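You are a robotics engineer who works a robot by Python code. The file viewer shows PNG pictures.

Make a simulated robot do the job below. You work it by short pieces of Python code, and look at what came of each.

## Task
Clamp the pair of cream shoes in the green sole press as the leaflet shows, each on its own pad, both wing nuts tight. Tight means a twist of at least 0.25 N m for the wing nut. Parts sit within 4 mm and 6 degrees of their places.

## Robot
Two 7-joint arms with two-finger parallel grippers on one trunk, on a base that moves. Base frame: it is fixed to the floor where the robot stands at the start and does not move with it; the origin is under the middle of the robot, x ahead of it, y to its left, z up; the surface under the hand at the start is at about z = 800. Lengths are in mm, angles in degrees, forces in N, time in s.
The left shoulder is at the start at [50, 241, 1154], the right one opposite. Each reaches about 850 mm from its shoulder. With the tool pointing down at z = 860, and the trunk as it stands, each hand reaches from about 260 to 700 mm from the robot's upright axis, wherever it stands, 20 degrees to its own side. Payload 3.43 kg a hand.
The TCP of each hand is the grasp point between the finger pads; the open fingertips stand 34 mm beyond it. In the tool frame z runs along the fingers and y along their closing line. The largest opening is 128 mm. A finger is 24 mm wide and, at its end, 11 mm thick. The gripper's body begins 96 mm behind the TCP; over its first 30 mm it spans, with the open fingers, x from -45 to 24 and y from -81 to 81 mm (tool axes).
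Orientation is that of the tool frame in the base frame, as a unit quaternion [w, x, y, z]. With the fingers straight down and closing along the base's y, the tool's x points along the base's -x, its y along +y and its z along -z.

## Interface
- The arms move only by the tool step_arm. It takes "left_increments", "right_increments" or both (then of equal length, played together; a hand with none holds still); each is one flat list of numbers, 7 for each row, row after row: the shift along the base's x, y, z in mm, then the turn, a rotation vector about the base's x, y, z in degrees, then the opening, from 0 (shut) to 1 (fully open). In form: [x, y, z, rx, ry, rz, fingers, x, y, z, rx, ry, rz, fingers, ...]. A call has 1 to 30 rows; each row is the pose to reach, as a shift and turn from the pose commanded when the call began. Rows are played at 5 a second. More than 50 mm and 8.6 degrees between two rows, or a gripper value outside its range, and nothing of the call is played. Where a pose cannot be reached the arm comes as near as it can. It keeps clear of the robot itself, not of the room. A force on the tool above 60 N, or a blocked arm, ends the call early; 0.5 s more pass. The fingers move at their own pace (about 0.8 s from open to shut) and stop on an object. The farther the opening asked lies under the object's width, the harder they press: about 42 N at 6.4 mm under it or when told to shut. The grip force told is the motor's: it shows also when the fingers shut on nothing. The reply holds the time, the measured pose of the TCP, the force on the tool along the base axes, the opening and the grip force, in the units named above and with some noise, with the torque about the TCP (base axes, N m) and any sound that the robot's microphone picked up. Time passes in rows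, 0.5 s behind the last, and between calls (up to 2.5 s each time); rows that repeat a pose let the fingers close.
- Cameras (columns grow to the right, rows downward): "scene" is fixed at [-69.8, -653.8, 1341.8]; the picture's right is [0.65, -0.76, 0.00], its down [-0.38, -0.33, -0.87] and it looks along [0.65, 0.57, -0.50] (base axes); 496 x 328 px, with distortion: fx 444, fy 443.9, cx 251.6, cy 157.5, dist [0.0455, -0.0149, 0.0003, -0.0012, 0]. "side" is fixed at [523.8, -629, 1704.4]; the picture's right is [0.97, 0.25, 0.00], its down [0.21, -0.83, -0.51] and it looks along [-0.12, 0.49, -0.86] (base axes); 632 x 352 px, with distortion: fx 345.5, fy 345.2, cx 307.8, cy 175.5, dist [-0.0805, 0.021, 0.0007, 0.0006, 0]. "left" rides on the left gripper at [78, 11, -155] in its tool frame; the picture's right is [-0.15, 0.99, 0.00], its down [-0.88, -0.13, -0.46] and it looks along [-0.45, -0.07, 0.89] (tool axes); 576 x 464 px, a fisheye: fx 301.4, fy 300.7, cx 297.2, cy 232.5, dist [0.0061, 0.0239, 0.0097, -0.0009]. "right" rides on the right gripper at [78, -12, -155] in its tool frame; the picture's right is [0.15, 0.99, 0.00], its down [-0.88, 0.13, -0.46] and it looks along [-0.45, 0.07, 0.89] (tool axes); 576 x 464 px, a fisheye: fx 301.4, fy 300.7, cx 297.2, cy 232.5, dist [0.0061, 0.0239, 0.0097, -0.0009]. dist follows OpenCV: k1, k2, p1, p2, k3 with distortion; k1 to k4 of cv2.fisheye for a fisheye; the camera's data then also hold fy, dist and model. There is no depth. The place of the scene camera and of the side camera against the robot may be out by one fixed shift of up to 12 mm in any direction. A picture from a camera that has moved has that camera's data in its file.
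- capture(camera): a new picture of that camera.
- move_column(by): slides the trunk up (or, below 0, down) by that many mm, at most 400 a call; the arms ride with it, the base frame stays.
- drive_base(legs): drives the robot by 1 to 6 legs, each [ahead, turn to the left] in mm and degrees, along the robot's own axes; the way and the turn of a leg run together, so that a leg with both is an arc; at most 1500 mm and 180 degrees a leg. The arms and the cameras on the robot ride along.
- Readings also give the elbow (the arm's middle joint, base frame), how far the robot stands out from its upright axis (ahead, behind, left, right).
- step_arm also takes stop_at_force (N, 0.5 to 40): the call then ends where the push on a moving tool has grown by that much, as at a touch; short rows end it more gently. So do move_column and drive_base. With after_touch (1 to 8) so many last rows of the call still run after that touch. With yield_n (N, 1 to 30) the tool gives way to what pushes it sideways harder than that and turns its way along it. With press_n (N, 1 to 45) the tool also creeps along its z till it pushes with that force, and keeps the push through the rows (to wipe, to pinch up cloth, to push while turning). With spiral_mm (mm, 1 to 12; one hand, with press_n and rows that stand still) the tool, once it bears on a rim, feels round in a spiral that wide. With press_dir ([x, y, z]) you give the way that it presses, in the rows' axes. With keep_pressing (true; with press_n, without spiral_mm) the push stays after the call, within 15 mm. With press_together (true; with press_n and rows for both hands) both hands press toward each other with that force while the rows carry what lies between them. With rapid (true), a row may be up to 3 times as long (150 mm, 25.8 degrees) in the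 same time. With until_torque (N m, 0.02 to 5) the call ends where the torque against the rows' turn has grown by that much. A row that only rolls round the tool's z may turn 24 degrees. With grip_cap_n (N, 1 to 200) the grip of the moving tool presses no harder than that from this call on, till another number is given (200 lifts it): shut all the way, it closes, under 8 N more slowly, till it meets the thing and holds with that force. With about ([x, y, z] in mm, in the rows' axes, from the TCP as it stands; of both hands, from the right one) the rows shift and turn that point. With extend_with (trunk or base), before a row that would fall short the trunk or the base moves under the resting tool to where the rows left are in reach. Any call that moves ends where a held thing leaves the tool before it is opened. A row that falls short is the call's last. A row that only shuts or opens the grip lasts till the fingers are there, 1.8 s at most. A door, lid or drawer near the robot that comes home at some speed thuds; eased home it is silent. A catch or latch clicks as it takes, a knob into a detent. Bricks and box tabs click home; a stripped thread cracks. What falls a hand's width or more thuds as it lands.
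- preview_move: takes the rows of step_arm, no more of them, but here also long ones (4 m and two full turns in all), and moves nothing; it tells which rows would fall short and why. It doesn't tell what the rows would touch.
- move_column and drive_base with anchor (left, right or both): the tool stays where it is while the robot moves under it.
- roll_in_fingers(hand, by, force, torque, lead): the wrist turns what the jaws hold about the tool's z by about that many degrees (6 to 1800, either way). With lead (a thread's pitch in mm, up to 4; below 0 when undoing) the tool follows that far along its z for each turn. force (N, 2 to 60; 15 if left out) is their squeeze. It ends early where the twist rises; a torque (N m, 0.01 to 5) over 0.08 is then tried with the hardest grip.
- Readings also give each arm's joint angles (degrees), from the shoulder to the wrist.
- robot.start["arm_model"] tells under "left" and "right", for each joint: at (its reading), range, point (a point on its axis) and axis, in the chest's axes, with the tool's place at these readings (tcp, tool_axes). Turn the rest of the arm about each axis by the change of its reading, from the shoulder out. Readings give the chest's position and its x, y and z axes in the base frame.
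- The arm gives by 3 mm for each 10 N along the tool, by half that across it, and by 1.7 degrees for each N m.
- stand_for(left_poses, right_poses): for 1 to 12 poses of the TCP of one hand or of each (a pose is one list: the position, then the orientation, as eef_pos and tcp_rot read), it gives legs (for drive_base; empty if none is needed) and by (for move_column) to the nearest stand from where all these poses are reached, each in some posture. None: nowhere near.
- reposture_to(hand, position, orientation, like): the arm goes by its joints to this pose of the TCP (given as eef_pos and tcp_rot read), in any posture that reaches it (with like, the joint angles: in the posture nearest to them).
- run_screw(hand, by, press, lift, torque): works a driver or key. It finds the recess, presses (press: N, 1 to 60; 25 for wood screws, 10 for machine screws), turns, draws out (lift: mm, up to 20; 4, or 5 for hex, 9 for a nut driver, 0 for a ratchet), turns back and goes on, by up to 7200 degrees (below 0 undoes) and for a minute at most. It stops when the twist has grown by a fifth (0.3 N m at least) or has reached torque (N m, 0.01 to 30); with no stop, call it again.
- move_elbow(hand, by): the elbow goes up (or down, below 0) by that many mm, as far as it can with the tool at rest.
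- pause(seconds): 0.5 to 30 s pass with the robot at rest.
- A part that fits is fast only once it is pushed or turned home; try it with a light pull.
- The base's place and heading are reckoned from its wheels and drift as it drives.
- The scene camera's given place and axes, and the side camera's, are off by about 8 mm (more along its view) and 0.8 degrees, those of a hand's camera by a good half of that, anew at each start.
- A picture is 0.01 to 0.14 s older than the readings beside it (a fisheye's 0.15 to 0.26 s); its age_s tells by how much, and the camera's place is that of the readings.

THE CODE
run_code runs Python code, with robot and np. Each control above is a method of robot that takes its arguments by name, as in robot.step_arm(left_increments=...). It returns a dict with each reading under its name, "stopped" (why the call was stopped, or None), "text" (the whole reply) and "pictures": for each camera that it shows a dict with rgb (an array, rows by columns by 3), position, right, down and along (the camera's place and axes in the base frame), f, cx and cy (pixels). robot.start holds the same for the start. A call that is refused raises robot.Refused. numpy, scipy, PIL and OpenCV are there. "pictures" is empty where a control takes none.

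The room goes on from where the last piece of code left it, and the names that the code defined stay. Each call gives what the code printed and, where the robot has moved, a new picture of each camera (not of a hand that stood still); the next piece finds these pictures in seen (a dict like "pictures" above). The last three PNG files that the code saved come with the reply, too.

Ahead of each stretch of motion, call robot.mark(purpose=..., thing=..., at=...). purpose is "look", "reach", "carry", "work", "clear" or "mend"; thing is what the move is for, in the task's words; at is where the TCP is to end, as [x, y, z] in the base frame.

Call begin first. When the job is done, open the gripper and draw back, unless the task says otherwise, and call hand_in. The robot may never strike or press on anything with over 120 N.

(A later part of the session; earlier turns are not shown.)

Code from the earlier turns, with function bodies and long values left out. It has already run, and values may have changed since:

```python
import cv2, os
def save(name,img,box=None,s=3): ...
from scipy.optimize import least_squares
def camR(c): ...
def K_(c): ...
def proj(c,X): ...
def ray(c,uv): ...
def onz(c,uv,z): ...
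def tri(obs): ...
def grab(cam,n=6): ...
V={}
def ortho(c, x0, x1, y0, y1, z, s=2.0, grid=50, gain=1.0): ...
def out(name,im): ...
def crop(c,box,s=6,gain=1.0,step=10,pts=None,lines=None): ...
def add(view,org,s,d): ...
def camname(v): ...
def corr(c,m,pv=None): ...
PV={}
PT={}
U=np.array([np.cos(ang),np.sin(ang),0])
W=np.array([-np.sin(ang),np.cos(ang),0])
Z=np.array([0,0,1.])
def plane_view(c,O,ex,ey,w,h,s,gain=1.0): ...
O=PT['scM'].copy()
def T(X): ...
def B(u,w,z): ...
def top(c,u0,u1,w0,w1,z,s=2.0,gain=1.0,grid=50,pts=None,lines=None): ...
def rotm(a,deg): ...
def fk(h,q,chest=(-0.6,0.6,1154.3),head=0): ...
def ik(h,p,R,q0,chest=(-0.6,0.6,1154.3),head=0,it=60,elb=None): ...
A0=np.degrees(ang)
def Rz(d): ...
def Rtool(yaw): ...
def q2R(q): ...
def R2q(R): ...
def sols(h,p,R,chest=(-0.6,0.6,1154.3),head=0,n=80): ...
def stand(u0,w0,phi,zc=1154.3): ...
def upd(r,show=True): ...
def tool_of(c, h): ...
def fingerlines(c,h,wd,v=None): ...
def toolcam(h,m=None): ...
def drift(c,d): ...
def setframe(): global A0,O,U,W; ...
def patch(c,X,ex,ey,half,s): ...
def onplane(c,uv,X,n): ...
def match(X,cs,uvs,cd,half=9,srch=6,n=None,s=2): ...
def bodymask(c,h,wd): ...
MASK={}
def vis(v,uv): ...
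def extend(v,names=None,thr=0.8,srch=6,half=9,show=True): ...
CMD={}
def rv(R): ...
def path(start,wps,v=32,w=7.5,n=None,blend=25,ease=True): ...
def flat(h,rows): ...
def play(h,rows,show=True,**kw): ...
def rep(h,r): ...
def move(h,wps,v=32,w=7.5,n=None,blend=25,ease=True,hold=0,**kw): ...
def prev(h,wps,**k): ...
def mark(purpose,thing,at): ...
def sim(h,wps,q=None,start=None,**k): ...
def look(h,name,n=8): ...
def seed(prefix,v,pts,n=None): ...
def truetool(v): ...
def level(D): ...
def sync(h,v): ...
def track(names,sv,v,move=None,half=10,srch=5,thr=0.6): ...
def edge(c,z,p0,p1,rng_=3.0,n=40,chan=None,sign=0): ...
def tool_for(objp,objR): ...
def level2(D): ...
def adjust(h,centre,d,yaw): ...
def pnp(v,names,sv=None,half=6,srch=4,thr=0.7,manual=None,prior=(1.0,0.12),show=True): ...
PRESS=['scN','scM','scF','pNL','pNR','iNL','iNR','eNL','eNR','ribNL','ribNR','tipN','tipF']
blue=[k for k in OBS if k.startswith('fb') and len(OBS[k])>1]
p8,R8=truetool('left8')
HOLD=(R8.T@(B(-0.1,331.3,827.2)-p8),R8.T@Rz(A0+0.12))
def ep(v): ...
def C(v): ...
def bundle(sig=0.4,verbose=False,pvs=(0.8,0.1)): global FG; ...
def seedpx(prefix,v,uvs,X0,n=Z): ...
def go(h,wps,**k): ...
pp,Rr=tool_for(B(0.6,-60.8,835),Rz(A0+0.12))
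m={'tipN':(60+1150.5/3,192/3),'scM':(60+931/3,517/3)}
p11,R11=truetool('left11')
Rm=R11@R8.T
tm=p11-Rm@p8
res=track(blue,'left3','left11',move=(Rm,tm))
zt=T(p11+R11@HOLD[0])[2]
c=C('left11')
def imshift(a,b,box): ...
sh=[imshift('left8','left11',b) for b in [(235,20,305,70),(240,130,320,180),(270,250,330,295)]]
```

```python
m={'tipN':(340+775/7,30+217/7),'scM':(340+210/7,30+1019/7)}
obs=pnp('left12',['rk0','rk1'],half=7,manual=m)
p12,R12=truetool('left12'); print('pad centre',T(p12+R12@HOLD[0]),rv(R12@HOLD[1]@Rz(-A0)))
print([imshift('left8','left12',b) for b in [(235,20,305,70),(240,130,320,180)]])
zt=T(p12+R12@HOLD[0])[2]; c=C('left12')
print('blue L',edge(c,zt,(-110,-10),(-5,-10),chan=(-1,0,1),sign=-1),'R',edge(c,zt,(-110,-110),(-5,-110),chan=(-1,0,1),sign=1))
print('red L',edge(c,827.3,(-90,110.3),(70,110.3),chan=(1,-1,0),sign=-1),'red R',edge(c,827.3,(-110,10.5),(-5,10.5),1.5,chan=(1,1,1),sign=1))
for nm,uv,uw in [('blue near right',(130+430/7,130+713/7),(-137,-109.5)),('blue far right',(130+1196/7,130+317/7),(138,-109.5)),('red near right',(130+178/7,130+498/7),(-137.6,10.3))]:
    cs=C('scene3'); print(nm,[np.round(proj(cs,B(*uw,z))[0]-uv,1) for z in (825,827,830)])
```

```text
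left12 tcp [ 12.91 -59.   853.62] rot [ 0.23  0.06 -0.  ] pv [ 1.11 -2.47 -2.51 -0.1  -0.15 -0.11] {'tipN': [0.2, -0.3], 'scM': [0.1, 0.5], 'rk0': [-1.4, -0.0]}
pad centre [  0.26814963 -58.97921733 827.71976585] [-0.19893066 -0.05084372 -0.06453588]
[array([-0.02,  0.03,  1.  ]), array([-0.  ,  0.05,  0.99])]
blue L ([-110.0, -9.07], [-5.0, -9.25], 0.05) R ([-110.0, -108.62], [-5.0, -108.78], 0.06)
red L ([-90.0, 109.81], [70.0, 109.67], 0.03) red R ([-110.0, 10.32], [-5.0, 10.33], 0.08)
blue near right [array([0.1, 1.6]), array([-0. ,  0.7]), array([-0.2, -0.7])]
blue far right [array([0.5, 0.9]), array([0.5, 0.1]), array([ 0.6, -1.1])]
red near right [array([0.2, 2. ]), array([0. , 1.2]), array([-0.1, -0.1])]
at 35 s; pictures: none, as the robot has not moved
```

```python
def sideview(c,w,u0,u1,z0,z1,s=8,gain=1.8):
    im=plane_view(c,B(u0,w,z1),U,-Z,u1-u0,z1-z0,s,gain)
    for z in range(int(np.ceil(z0/5)*5),int(z1),5):
        v=int((z1-z)*s); cv2.line(im,(0,v),(15,v),(255,255,0),1); cv2.putText(im,str(z),(17,v+4),0,0.35,(255,255,0),1)
    return im
a=sideview(C('left7'),110.1,-130,40,795,840,8,2.5)
b=sideview(C('left4'),280.8,-130,40,795,840,8,2.5)
c_=sideview(C('scene3'),-109,-130,40,795,840,8,1.8)
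out('a.png',np.vstack([a,b,c_]))
```

```text
at 35 s; pictures: a.png
```

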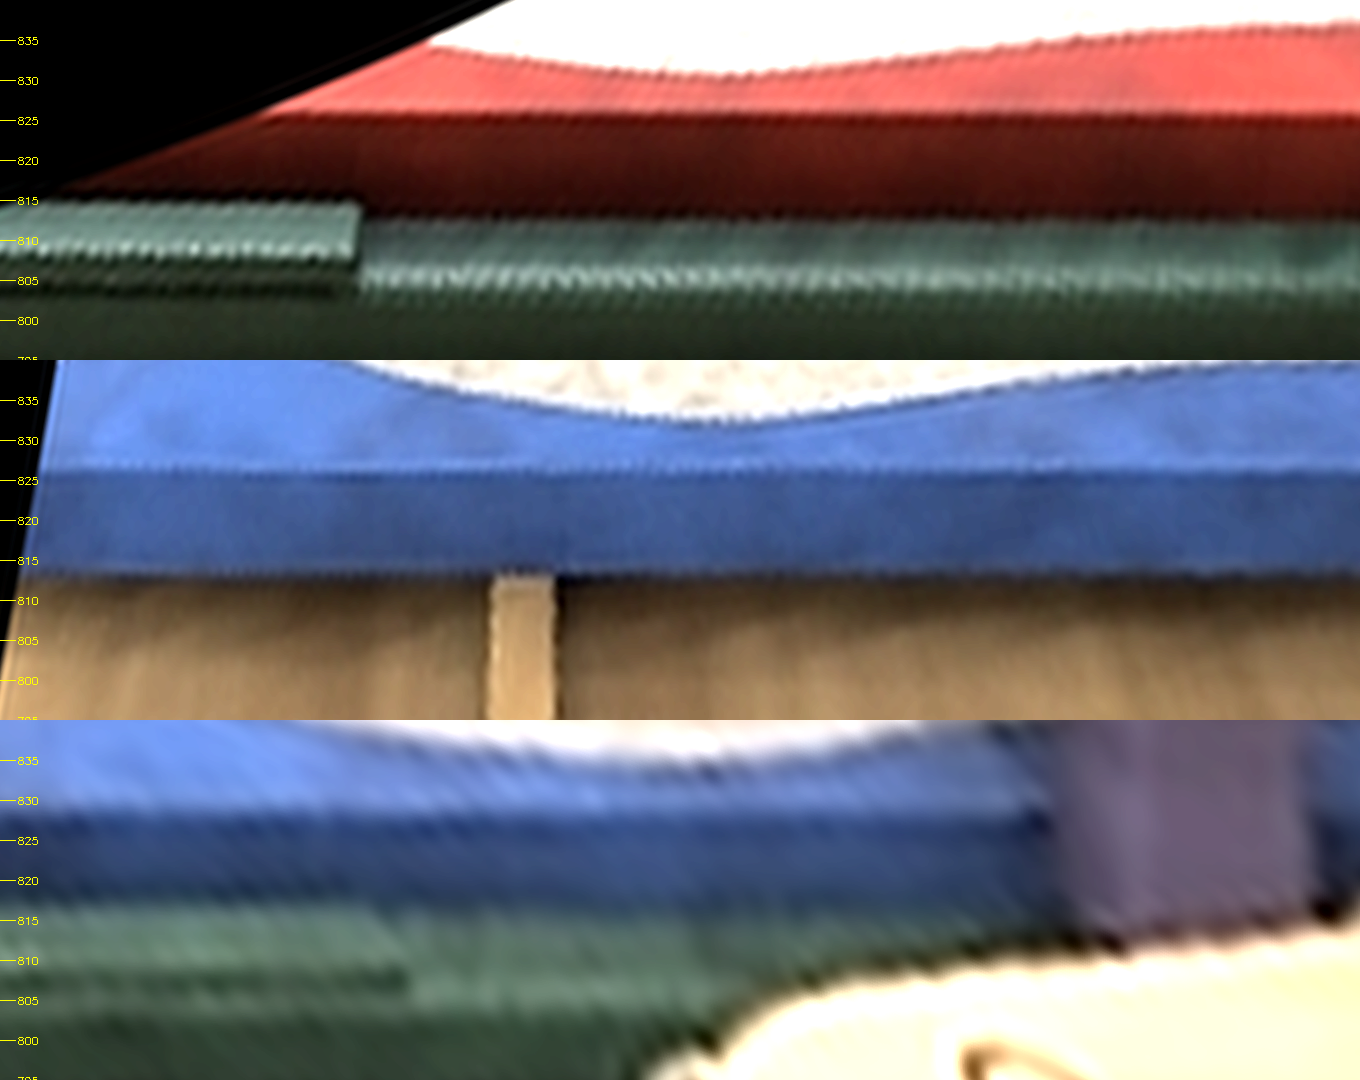

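```python
sync('left','left12'); CMD['left'][2]=0
p,R,_=CMD['left']
park=B(80,255,1000)
wps=[(p+Z*55,Rtool(0),0.84),(B(28,100,965),Rtool(0),0.6),(park,Rtool(0),0.15)]
q=sim('left',wps,v=36,blend=30)
t=prev('left',wps,v=36,blend=30); print(t)
if 'every row' in t:
    mark('clear','blue pad',park)
    rows=[(p-Z*0.8,R,0),(p-Z*0.8,R,0.84)]
    play('left',rows,show=False)
    r=go('left',wps,v=36,blend=30)
    look('left','left13',10)
    out('a.png',crop(V['left13'],(0,0,400,340),3.3,1.7,20,pts=proj(C('left13'),np.array([PT[k] for k in PRESS]))))
```

```text
[ 13. -59. 869.] [ 88. -11. -98.  68.  91. -83.  56.] 0.0 [-168.  177. 1145.]
[ 13. -56. 896.] [ 91. -10. -96.  69.  93. -85.  56.] 0.0 [-168.  182. 1159.]
[ 15. -36. 917.] [ 93.  -7. -94.  71.  94. -86.  55.] 0.0 [-172.  199. 1170.]
[ 18.  -3. 928.] [ 94.  -2. -94.  73.  95. -87.  53.] 0.0 [-178.  224. 1176.]
[ 21.  29. 940.] [ 95.   2. -93.  75.  96. -88.  50.] 0.0 [-186.  247. 1182.]
[ 24.  62. 951.] [ 96.   6. -93.  76.  96. -90.  47.] 0.0 [-196.  267. 1187.]
[ 29.  94. 962.] [ 97.  10. -92.  75.  97. -91.  43.] 0.0 [-205.  284. 1192.]
[ 37. 127. 971.] [ 97.  12. -92.  73.  97. -92.  38.] 0.0 [-212.  295. 1195.]
[ 48. 159. 978.] [ 98.  14. -92.  68.  97. -93.  32.] 0.0 [-216.  302. 1197.]
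[ 58. 191. 985.] [ 98.  15. -92.  63.  97. -94.  26.] 0.0 [-219.  305. 1199.]
[ 69. 223. 993.] [ 99.  14. -92.  56.  97. -95.  20.] 0.0 [-219.  305. 1201.]
[ 77. 245. 998.] [ 99.  14. -92.  51.  97. -96.  15.] 0.0 [-217.  302. 1203.]
[  80.  255. 1000.] [ 99.  13. -92.  48.  96. -96.  12.] 0.0 [-216.  300. 1203.]
every row is in reach
t 38.4 left tcp [  82.1  255.1 1000.2] rot [ 0.  -0.2  0.4] F [ 0.2 -0.7  0.2] M [-0.01 -0.   -0.01] w 19.5 gf 0.0
   q [98.5, 12.9, -90.4, 47.3, 95.0, -96.5, 12.7] elbow [-213.  297. 1199.] chest z 1154.1 stopped None ["left joints allow a turn about the tool's z of: [180.0, -160.0]"]
left13 cam-implied tcp [ 83.16 255.2  999.62] minus cmd [ 3.16  0.2  -0.38] [ 0.1  -0.18  0.29]
at 38 s; pictures: scene, left, side, a.png
```

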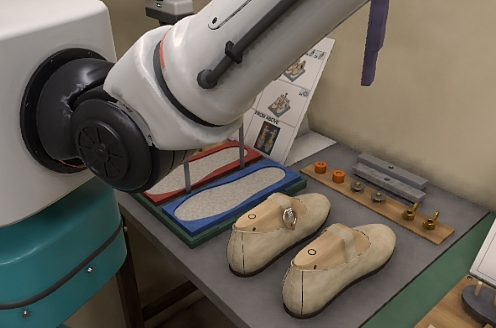

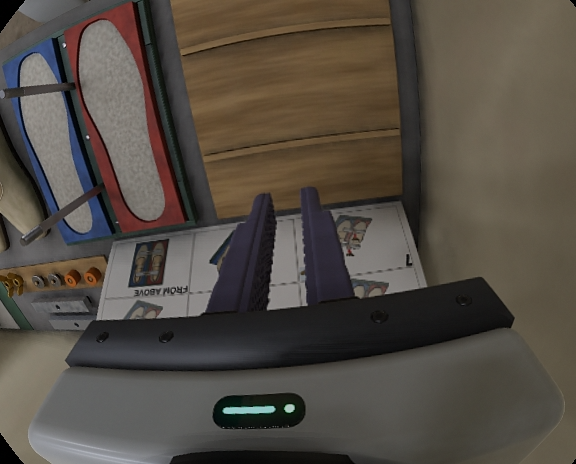

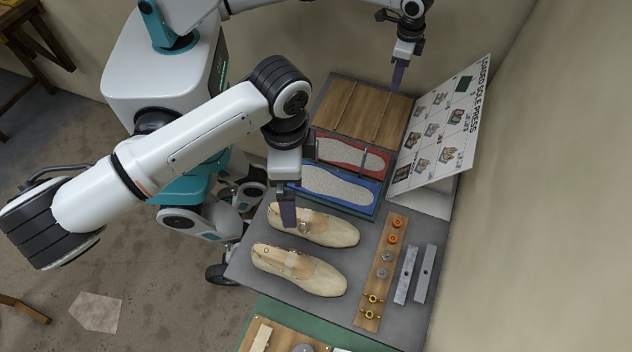

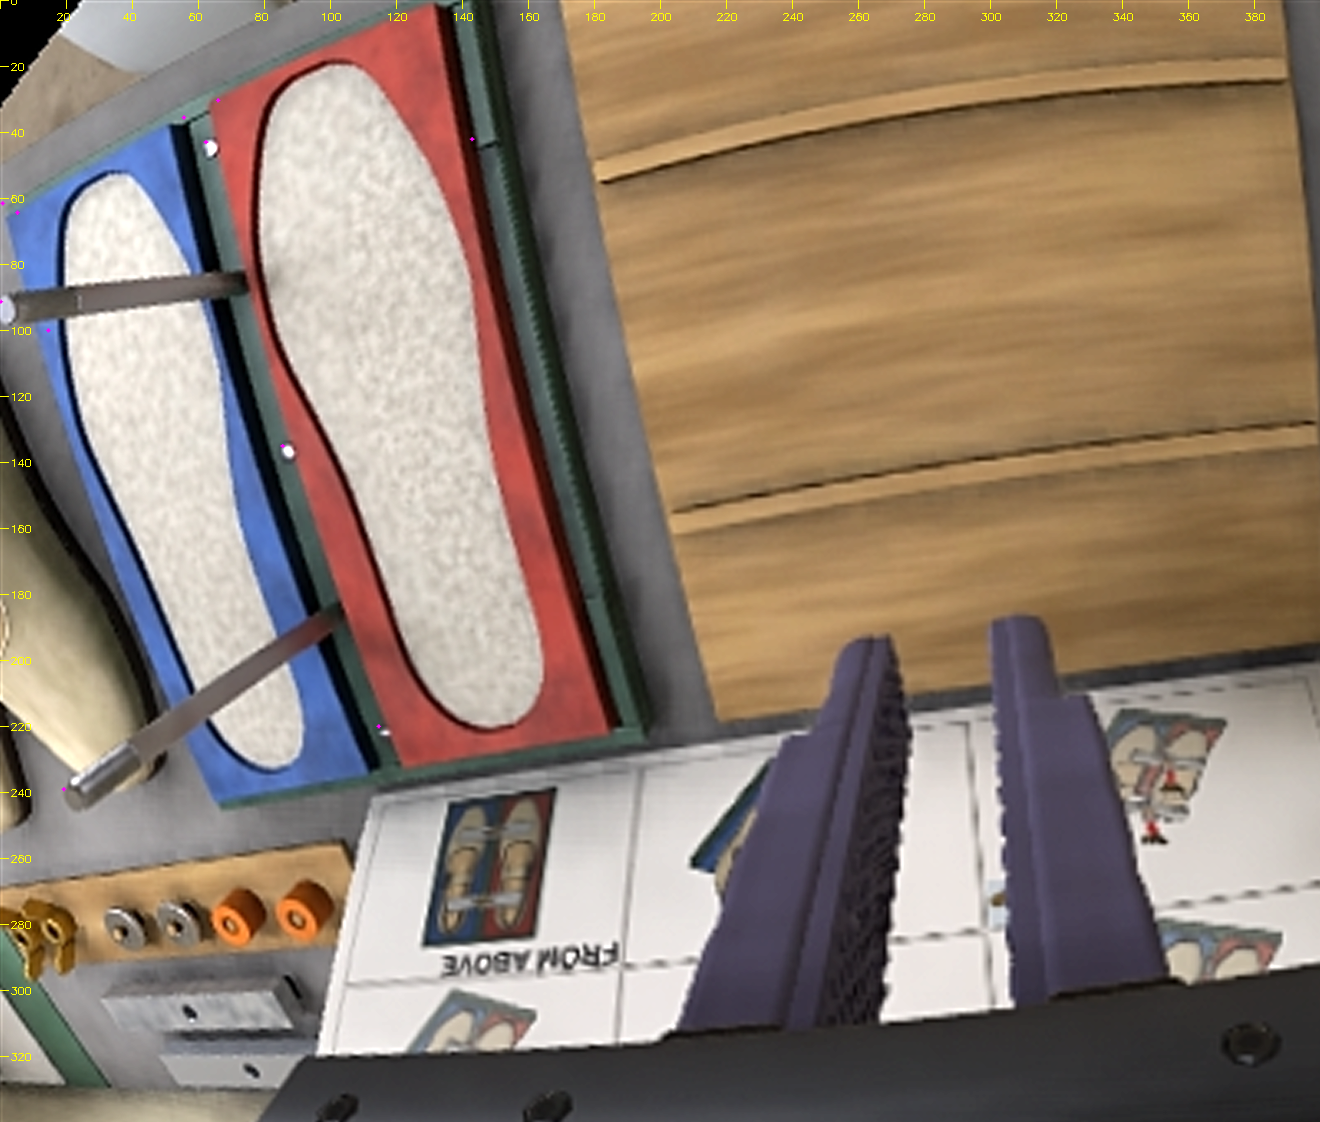

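```python
add('left13',(0,0),3.3,dict(scN=(210,147),scM=(288,451),tipN=(7,310),tipF=(75,797),or1=(298,921),or2=(232,926),bh1=(190,1012),bh2=(251,1070),wa1=(173,928),wa2=(120,932),stNL=(343,842),pFL=(643,741)))
add('left12',(340,30),7,dict(tipN=(775,217),scM=(210,1019)))
add('left11',(60,0),3,dict(tipN=(1150.5,192),scM=(931,517)))
bundle()
for v in ['left10','left11','left12','left13','right3']: print(v,np.round(T(truetool(v)[0]),1),np.round(PV[v],2))
for k in PRESS+['ring1','ring2']: print(k,np.round(T(PT[k]),1))
out('a.png',top(C('left13'),-150,150,-130,130,827.3,4.5,1.8))
```

```text
cost 123.1 dof 480 FG [64.7 11.5 33.9] drift [-2.67 -0.65  0.32] [-0.12  0.32  0.07] [0.56 0.8  0.08]
left [ 5.04  1.23 -3.85 -0.39  0.46  0.45] [0.43 0.48 1.64 0.09 0.09 0.09]
right [ 3.86 -0.41  7.02  0.49 -0.39 -0.46] [0.5  0.53 1.59 0.11 0.11 0.1 ]
frame [469.68 -71.28   0.  ] -7.953
left10 [  37.8  -63.9 1035. ] [ 0.29  0.93  0.21 -0.06  0.    0.  ]
left11 [ 12.7 -61.6 862.1] [ 0.32  0.17 -0.35  0.01 -0.03  0.01]
left12 [ 13.1 -59.3 853.1] [ 0.33 -0.72 -1.18 -0.02  0.04 -0.  ]
left13 [ 80.1 254.5 999.5] [-0.74 -0.58 -0.18  0.04 -0.1  -0.  ]
right3 [ -22.1 -266.  1159.5] [-0.65  0.47  0.4  -0.05 -0.08  0.03]
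scN [-124.7   -0.1  817.3]
scM [  0.3   0.2 817.4]
scF [124.4  -0.1 817.3]
pNL [-146.   119.   816.6]
pNR [-145.1 -119.1  816.5]
iNL [-138.7  112.2  816.6]
iNR [-137.9 -111.3  816.5]
eNL [-85.5 111.8 816.6]
eNR [ -84.6 -111.8  816.6]
ribNL [-138.2    9.2  816.6]
ribNR [-138.3   -8.7  816.6]
tipN [-69.    0.5 931.6]
tipF [ 68.9   0.9 973.4]
ring1 [ -83.2 -207.4  890.8]
ring2 [ -73.6 -326.1  891. ]
at 38 s; pictures: a.png
```

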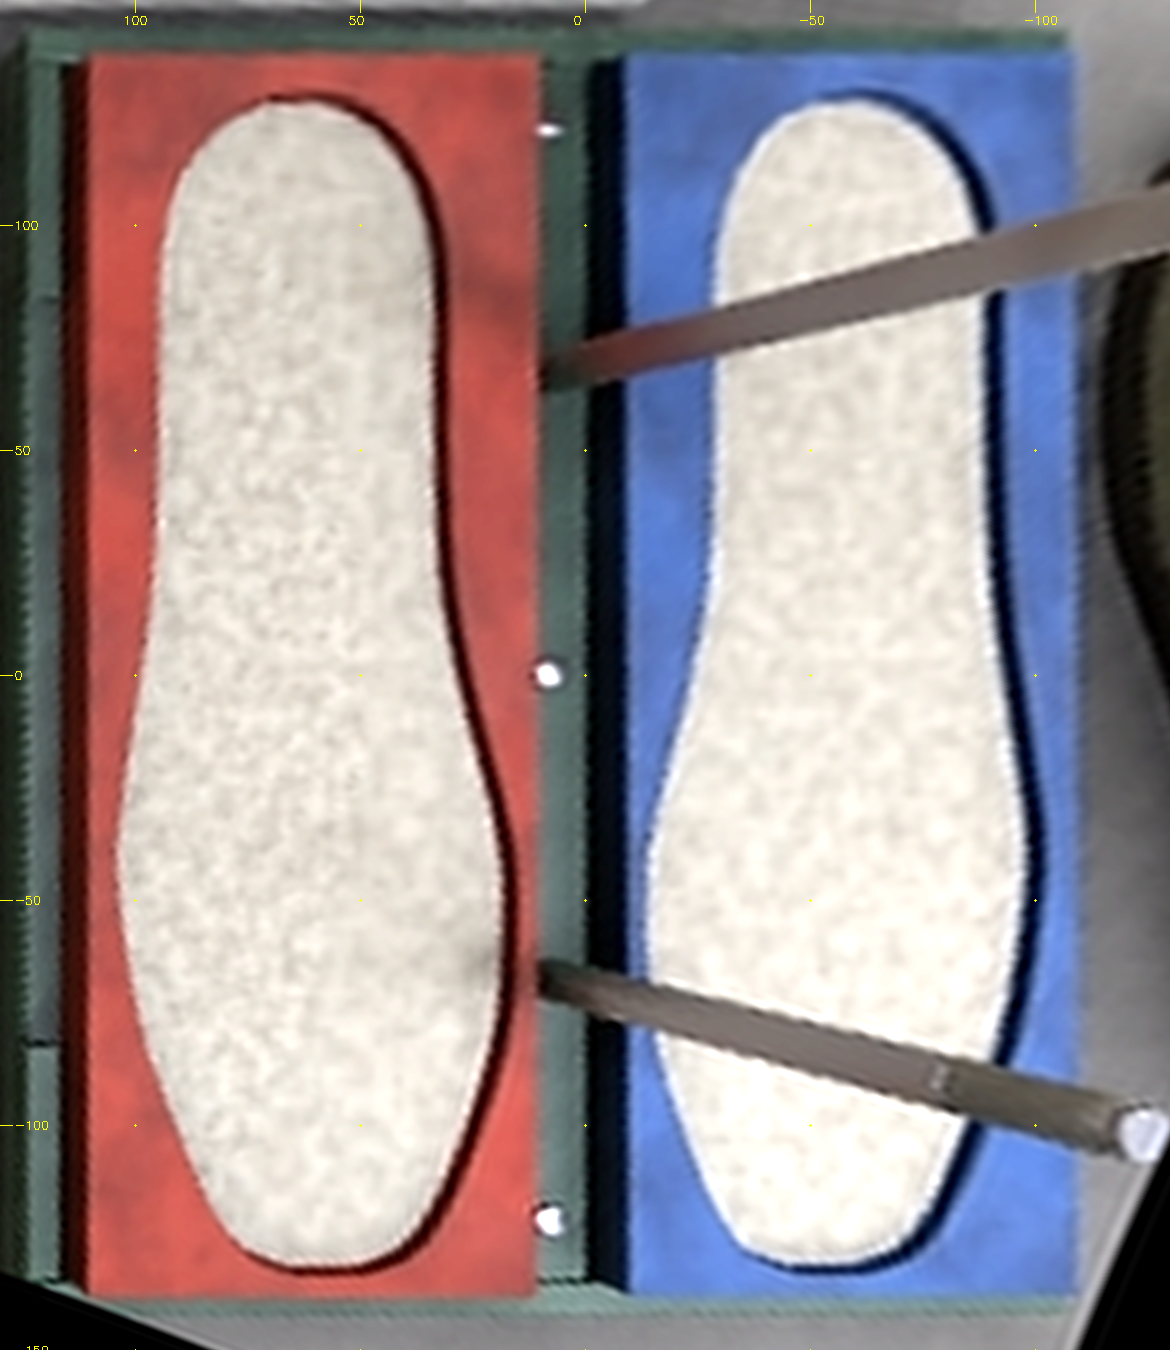

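```python
from scipy.ndimage import gaussian_filter1d, map_coordinates
ZR=np.mean([PT[k][2] for k in ['rNR','rNL','rFR','rFL']]); print(ZR)
c=C('left2'); s=4
im=plane_view(c,B(150,260,ZR),-W,-U,120,300,s).astype(float)
felt=(im[...,1]>0.62*im[...,0])&(im[...,1]>50)
cnt=max(cv2.findContours(cv2.morphologyEx(felt.astype(np.uint8)*(np.arange(im.shape[1])[None]>50)*(np.arange(im.shape[1])[None]<425)*(np.arange(im.shape[0])[:,None]>55)*(np.arange(im.shape[0])[:,None]<1132).astype(np.uint8)*np.uint8(1),cv2.MORPH_OPEN,np.ones((5,5))).astype(np.uint8),cv2.RETR_EXTERNAL,cv2.CHAIN_APPROX_NONE)[0],key=len)[:,0].astype(float) if False else [0],key=lambda x:0) if False else None
m=felt.astype(np.uint8); m[:,:50]=0; m[:,425:]=0; m[:55]=0; m[1132:]=0
cnt=max(cv2.findContours(cv2.morphologyEx(m,cv2.MORPH_OPEN,np.ones((5,5),np.uint8)),cv2.RETR_EXTERNAL,cv2.CHAIN_APPROX_NONE)[0],key=len)[:,0].astype(float)
cnt=gaussian_filter1d(cnt,12,axis=0,mode='wrap')
def resample(Pn,n):
    Q=np.vstack([Pn,Pn[:1]]); d=np.r_[0,np.cumsum(np.linalg.norm(np.diff(Q,axis=0),axis=1))]; t=np.linspace(0,d[-1],n,endpoint=False)
    return np.c_[np.interp(t,d,Q[:,0]),np.interp(t,d,Q[:,1])]
def normals(Pn):
    t=np.roll(Pn,-1,0)-np.roll(Pn,1,0); n=np.c_[t[:,1],-t[:,0]]; n/=np.linalg.norm(n,axis=1)[:,None]
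    return n*np.sign(((Pn-Pn.mean(0))*n).sum())
cnt=resample(cnt,200); nn=normals(cnt); o=np.arange(-2,14,0.2); off=[]
for p_,n_ in zip(cnt,nn):
    q=p_+o[:,None]*n_; pr=map_coordinates(im[...,0],[q[:,1],q[:,0]],order=1); g=gaussian_filter1d(pr,4,order=1); off.append(o[g.argmax()])
from scipy.signal import medfilt
off=gaussian_filter1d(medfilt(np.r_[off[-4:],off,off[:4]],5)[4:-4],1.5,mode='wrap'); cnt=cnt+off[:,None]*nn
REC=np.c_[150-cnt[:,1]/s,260-cnt[:,0]/s]
eL=edge(c,ZR,(-130,251),(135,251),chan=(1,-1,0),sign=-1); eR=edge(c,ZR,(-130,151.5),(135,151.5),chan=(1,-1,0),sign=1)
eN=edge(c,ZR,(-135,155),(-135,247),chan=(1,-1,0),sign=-1); eF=edge(c,ZR,(140.5,155),(140.5,247),chan=(1,-1,0),sign=1); print(eL,eR,eN,eF)
pc=np.array([np.mean([eN[0][0],eN[1][0],eF[0][0],eF[1][0]]),np.mean([eL[0][1],eL[1][1],eR[0][1],eR[1][1]])]); py=np.degrees((eL[1][1]-eL[0][1]+eR[1][1]-eR[0][1])/2/265)
def R2(d): t=np.radians(d); return np.array([[np.cos(t),-np.sin(t)],[np.sin(t),np.cos(t)]])
REC=(REC-pc)@R2(-py).T
print(pc,py,REC.min(0),REC.max(0))
def place2(Pn,pose,mirror=False):
    Q=Pn*[1,-1] if mirror else Pn
    return Q@R2(pose[2]).T+pose[:2]
def closed(Pn): return np.vstack([Pn,Pn[:1]])
PADR=np.array([0.2,60.2,0.12]); PADB=np.array([0.4,-59.4,0.1])
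out('a.png',top(C('left13'),-150,150,-130,130,ZR,4.5,1.8,lines=[closed(place2(REC,PADR)),closed(place2(REC,PADB,True))]))
S1=np.array([-5,-194,180.+7]); S2=np.array([5,-319,180.+4])
ZT=797.5
L=[closed(place2(REC,S1)),closed(place2(REC,S2,True))]
out('b.png',np.hstack([top(C(v),-160,160,-390,-120,ZT,2.6,g,lines=L) for v,g in [('left9',1.8),('scene0h',1.3)]]))
out('c.png',np.hstack([top(C(v),-160,160,-390,-120,ZT+15,2.6,g,lines=L) for v,g in [('right3',1.0),('side0h',1.2)]]))
```

```text
Traceback (most recent call last):
  File "code47", line 7
    cnt=max(cv2.findContours(cv2.morphologyEx(felt.astype(np.uint8)*(np.arange(im.shape[1])[None]>50)*(np.arange(im.shape[1])[None]<425)*(np.arange(im.shape[0])[:,None]>55)*(np.arange(im.shape[0])[:,None]<1132).astype(np.uint8)*np.uint8(1),cv2.MORPH_OPEN,np.ones((5,5))).astype(np.uint8),cv2.RETR_EXTERNAL,cv2.CHAIN_APPROX_NONE)[0],key=len)[:,0].astype(float) if False else [0],key=lambda x:0) if False else None
                                                                                                                                                                                                                                                                                                                                                                                                        ^
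SyntaxError: unmatched ')'
at 38 s; pictures: none, as the robot has not moved
```

```python
from scipy.ndimage import gaussian_filter1d, map_coordinates
from scipy.signal import medfilt
ZR=np.mean([PT[k][2] for k in ['rNR','rNL','rFR','rFL']]); print(ZR)
c=C('left2'); s=4
im=plane_view(c,B(150,260,ZR),-W,-U,120,300,s).astype(float)
felt=(im[...,1]>0.62*im[...,0])&(im[...,1]>50)
m=felt.astype(np.uint8); m[:,:50]=0; m[:,425:]=0; m[:55]=0; m[1132:]=0
cnt=max(cv2.findContours(cv2.morphologyEx(m,cv2.MORPH_OPEN,np.ones((5,5),np.uint8)),cv2.RETR_EXTERNAL,cv2.CHAIN_APPROX_NONE)[0],key=len)[:,0].astype(float)
cnt=gaussian_filter1d(cnt,12,axis=0,mode='wrap')
def resample(Pn,n):
    Q=np.vstack([Pn,Pn[:1]]); d=np.r_[0,np.cumsum(np.linalg.norm(np.diff(Q,axis=0),axis=1))]; t=np.linspace(0,d[-1],n,endpoint=False)
    return np.c_[np.interp(t,d,Q[:,0]),np.interp(t,d,Q[:,1])]
def normals(Pn):
    t=np.roll(Pn,-1,0)-np.roll(Pn,1,0); n=np.c_[t[:,1],-t[:,0]]; n/=np.linalg.norm(n,axis=1)[:,None]
    return n*np.sign(((Pn-Pn.mean(0))*n).sum())
cnt=resample(cnt,200); nn=normals(cnt); o=np.arange(-2,16,0.2); off=[]
for p_,n_ in zip(cnt,nn):
    q=p_+o[:,None]*n_; pr=map_coordinates(im[...,0],[q[:,1],q[:,0]],order=1); g=gaussian_filter1d(pr,4,order=1); off.append(o[g.argmax()])
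off=gaussian_filter1d(medfilt(np.r_[off[-4:],off,off[:4]],5)[4:-4],1.5,mode='wrap'); cnt=cnt+off[:,None]*nn
REC=np.c_[150-cnt[:,1]/s,260-cnt[:,0]/s]
eL=edge(c,ZR,(-130,251),(135,251),chan=(1,-1,0),sign=-1); eR=edge(c,ZR,(-130,151.5),(135,151.5),chan=(1,-1,0),sign=1)
eN=edge(c,ZR,(-135,155),(-135,247),chan=(1,-1,0),sign=-1); eF=edge(c,ZR,(140.5,155),(140.5,247),chan=(1,-1,0),sign=1); print(eL,eR,eN,eF)
pc=np.array([np.mean([eN[0][0],eN[1][0],eF[0][0],eF[1][0]]),np.mean([eL[0][1],eL[1][1],eR[0][1],eR[1][1]])]); py=np.degrees((eL[1][1]-eL[0][1]+eR[1][1]-eR[0][1])/2/265)
def R2(d): t=np.radians(d); return np.array([[np.cos(t),-np.sin(t)],[np.sin(t),np.cos(t)]])
REC=(REC-pc)@R2(-py).T
print(pc,py,REC.min(0),REC.max(0))
def place2(Pn,pose,mirror=False):
    Q=Pn*[1,-1] if mirror else Pn
    return Q@R2(pose[2]).T+pose[:2]
def closed(Pn): return np.vstack([Pn,Pn[:1]])
PADR=np.array([0.2,60.2,0.12]); PADB=np.array([0.4,-59.4,0.1])
out('a.png',top(C('left13'),-150,150,-130,130,ZR,4.5,1.8,lines=[closed(place2(REC,PADR)),closed(place2(REC,PADB,True))]))
S1=np.array([-5,-197,180.+3]); S2=np.array([5,-322,180.+0])
ZT=797.5
L=[closed(place2(REC,S1)),closed(place2(REC,S2,True))]
out('b.png',np.hstack([top(C(v),-160,160,-390,-120,ZT,2.6,g,lines=L) for v,g in [('left9',1.8),('scene0h',1.3)]]))
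out('c.png',np.hstack([top(C(v),-160,160,-390,-120,ZT+15,2.6,g,lines=L) for v,g in [('right3',1.0),('side0h',1.2)]]))
```

```text
826.7267234404537
([-130.0, 250.99], [135.0, 251.64], 0.08) ([-130.0, 150.99], [135.0, 151.53], 0.03) ([-135.51, 155.0], [-135.82, 247.0], 0.07) ([140.5, 155.0], [140.25, 247.0], 0.13)
[  2.355  201.2875] 0.12864524079352116 [-133.42086819  -45.99161214] [129.22058705  43.54877166]
at 38 s; pictures: a.png, b.png, c.png
```

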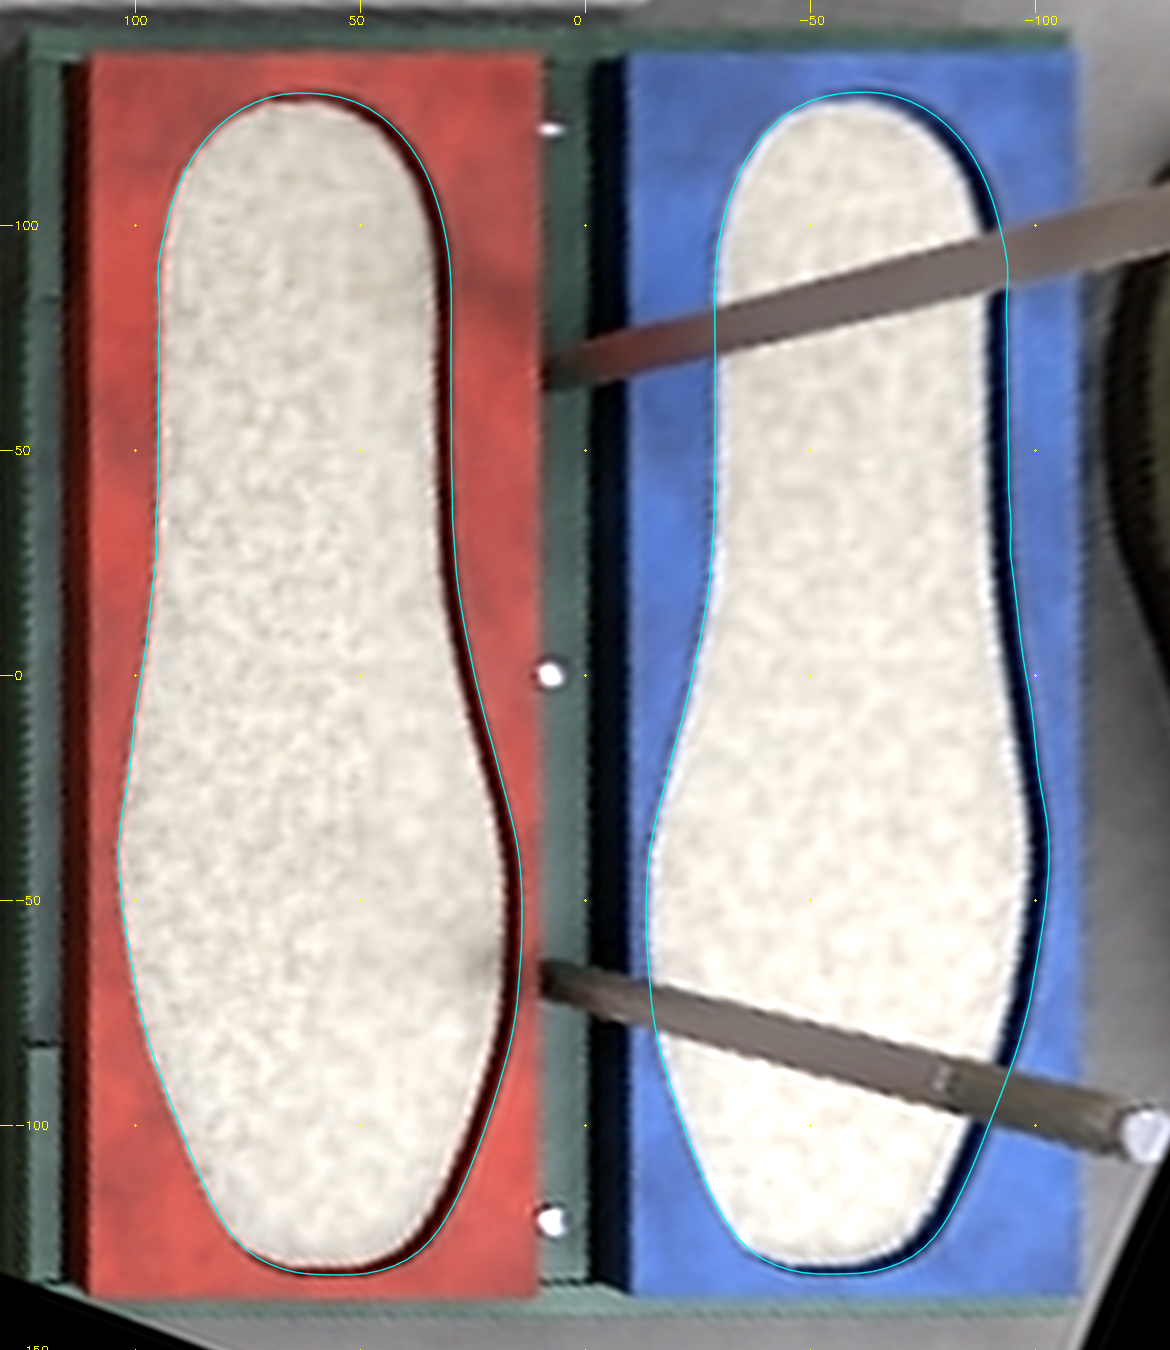

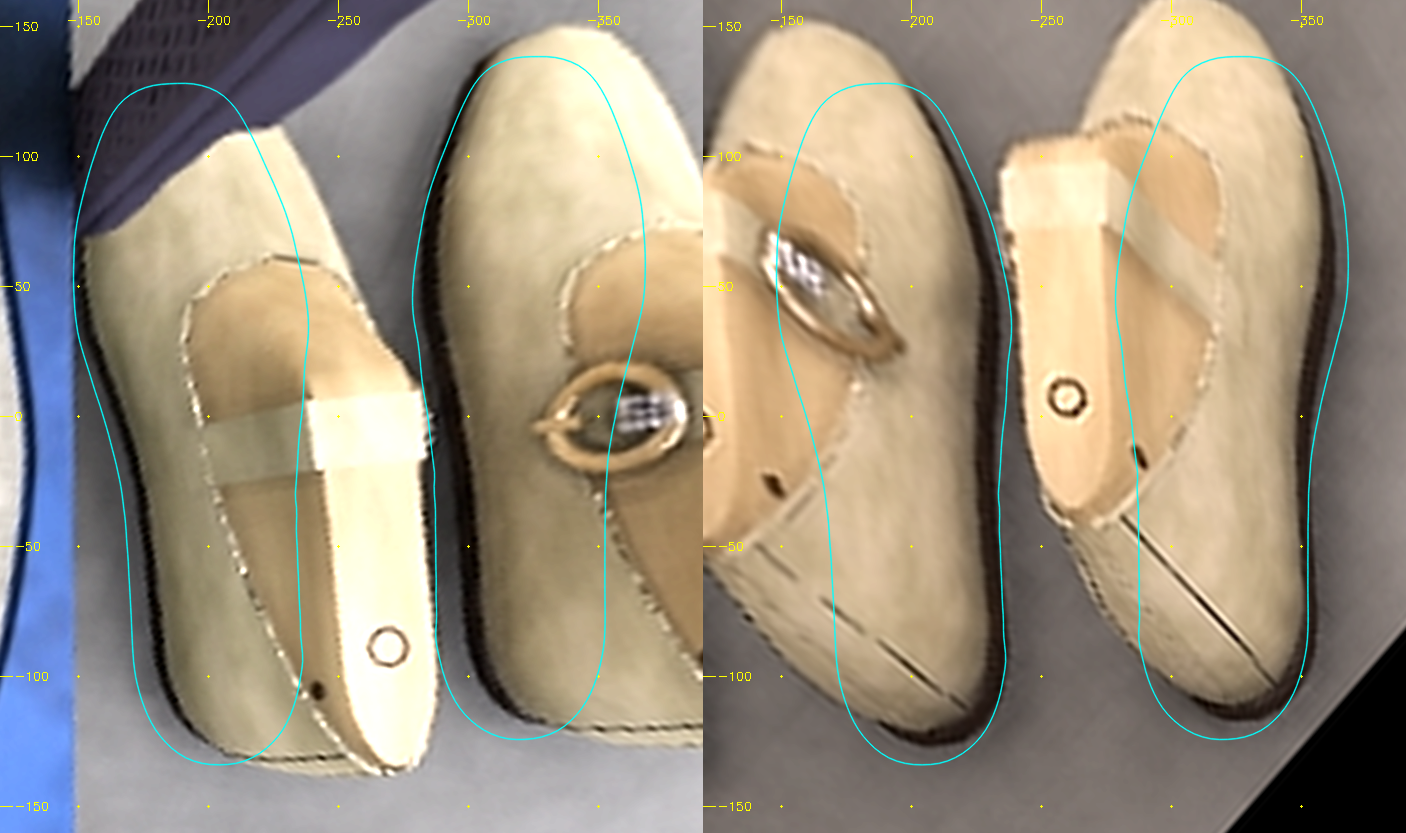

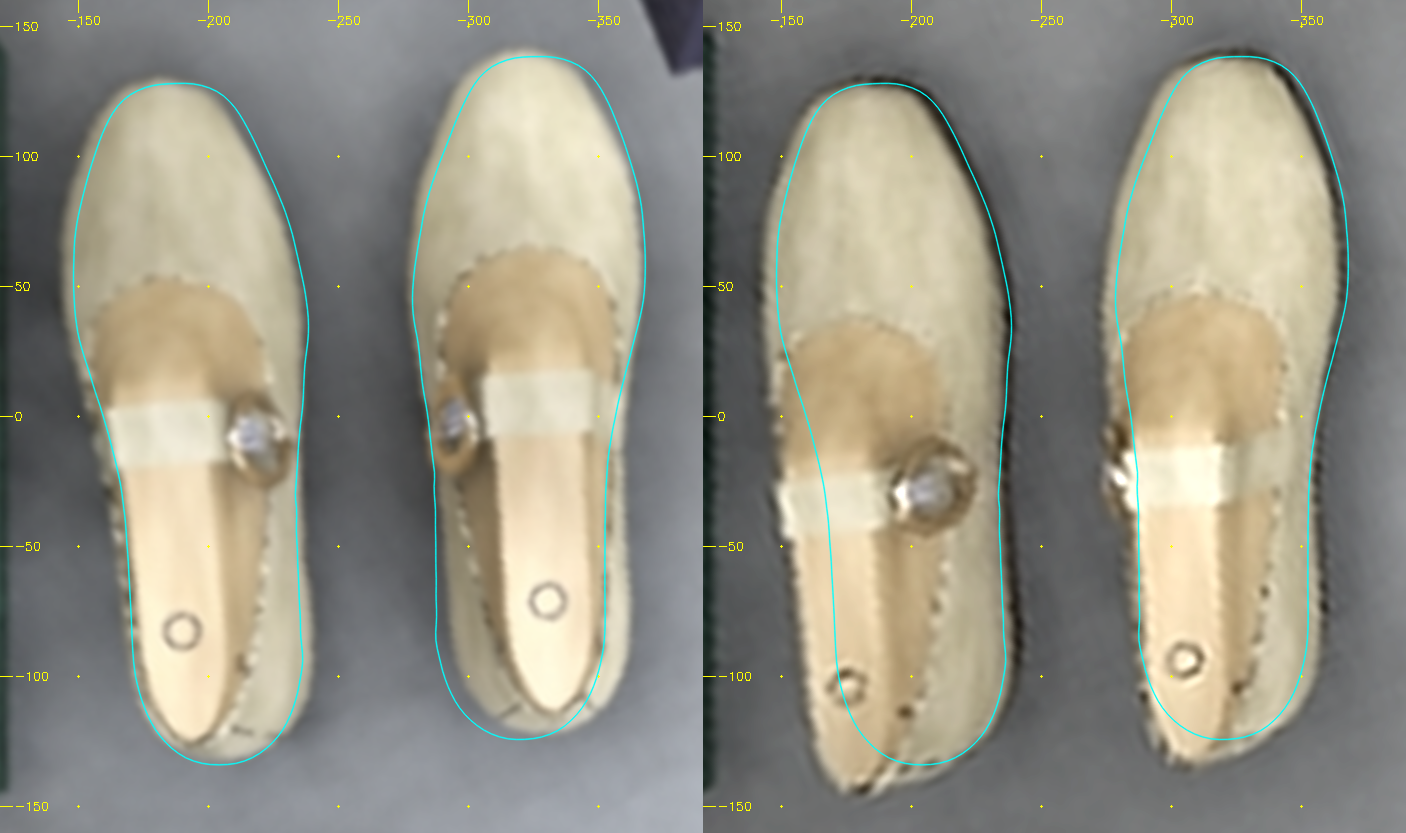

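```python
for v in ['left11','left12','left9','left10','right2']: MASK.setdefault(v,bodymask(V[v],camname(v),100))
def sample(c,X,chan):
    uv=proj(c,X.reshape(-1,3)).astype(np.float32)
    img=(c['rgb'].astype(np.float32)@np.array(chan,np.float32))
    return map_coordinates(img,[uv[:,1],uv[:,0]],order=1,mode='nearest').reshape(X.shape[:-1]),uv.reshape(X.shape[:-1]+(2,))
def BB(Q,z): return O+Q[...,0:1]*U+Q[...,1:2]*W+np.asarray(z)[...,None]*Z if np.ndim(z) else O+Q[...,0:1]*U+Q[...,1:2]*W+z*Z
RN=normals(REC)
def soleobs(v,pose,mirror,delta,z,rng_=4,facing=0.45):
    c=C(v); Q=place2(REC-RN*delta,pose,mirror); N=normals(Q); cp=T(c['position'])
    o=np.arange(-rng_,rng_+.01,0.1); res=[]
    for i in range(0,len(Q),2):
        d=cp-np.r_[Q[i],z]
        if (d[:2]@N[i])/d[2]<facing: continue
        t=np.array([-N[i][1],N[i][0]]); G=Q[i]+o[:,None,None]*N[i]+np.linspace(-2.5,2.5,5)[None,:,None]*t
        pr,uv=sample(c,BB(G,z),(1/3,1/3,1/3)); u0=uv[len(o)//2,2]
        if not vis(v,u0) or u0[0]<3 or u0[1]<3 or u0[0]>c['rgb'].shape[1]-4 or u0[1]>c['rgb'].shape[0]-4: continue
        pr=pr.mean(1); g=gaussian_filter1d(pr,4,order=1); j=g.argmax()
        if 4<j<len(o)-5 and pr[:j].min()<0.72*pr[j:].max() and pr[j:].max()<150: res.append((i,uv[j,2]))
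    return res
def fitsole(pose,mirror,views,delta=2.0,z=797.5,freez=False):
    p=np.r_[pose,delta,z]
    for it,rg in enumerate([7,4,3]):
        ob={v:soleobs(v,p[:3],mirror,p[3],p[4],rg) for v in views}
        def f(q,split=False):
            Q=place2(REC-RN*q[3],q[:3],mirror); N=normals(Q); r={}
            for v,l in ob.items():
                if not l: continue
                I=[a for a,b in l]; X=T(onz(C(v),np.array([b for a,b in l]),q[4]))[:,:2]
                r[v]=((X-Q[I])*N[I]).sum(1)
            if split: return r
            return np.r_[np.concatenate(list(r.values()))/0.6,(q[4]-z)/(2 if freez else 0.01)]
        p=least_squares(f,p,loss='cauchy').x
    print(np.round(p,2),{v:(len(r),round(float(np.median(r)),2),round(float(r.std()),2)) for v,r in f(p,True).items()})
    return p
F1=fitsole([-3,-198.5,185.5],False,['left0','left1','left9','left11','left12','scene0h','side0h'],freez=True)
F2=fitsole([7,-325,177.5],True,['left0','left1','left9','left10','scene0h','side0h'],freez=True)
L=[closed(place2(REC-RN*F1[3],F1[:3])),closed(place2(REC-RN*F2[3],F2[:3],True))]
out('b.png',np.hstack([top(C(v),-160,160,-390,-120,F1[4],2.6,g,lines=L) for v,g in [('left1',1.8),('scene0h',1.3)]]))
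L=[closed(place2(REC,F1[:3])),closed(place2(REC,F2[:3],True))]
out('c.png',np.hstack([top(C(v),-160,160,-390,-120,F1[4]+17,2.6,g,lines=L) for v,g in [('right3',1.0),('right0',1.0)]]))
for k,F,mi in [('ring1',F1,1),('ring2',F2,-1)]: print(k,((T(PT[k])[:2]-F[:2])@R2(F[2]))*[1,mi])
```

```text
[  -1.38 -197.6   185.65    3.32  797.17] {'left0': (30, -0.15, 0.3), 'left1': (34, -0.1, 0.45), 'left11': (21, 0.1, 0.11), 'left12': (22, 0.1, 0.1), 'scene0h': (38, 0.0, 0.22)}
[   9.04 -323.51  183.62    2.35  798.82] {'left0': (40, 0.01, 0.66), 'left1': (43, 0.4, 0.71), 'left9': (42, -0.27, 0.31), 'left10': (34, -0.01, 0.21), 'scene0h': (35, 0.01, 0.26)}
ring1 [82.36967538  1.6756218 ]
ring2 [82.63416839  2.63086609]
at 38 s; pictures: b.png, c.png
```

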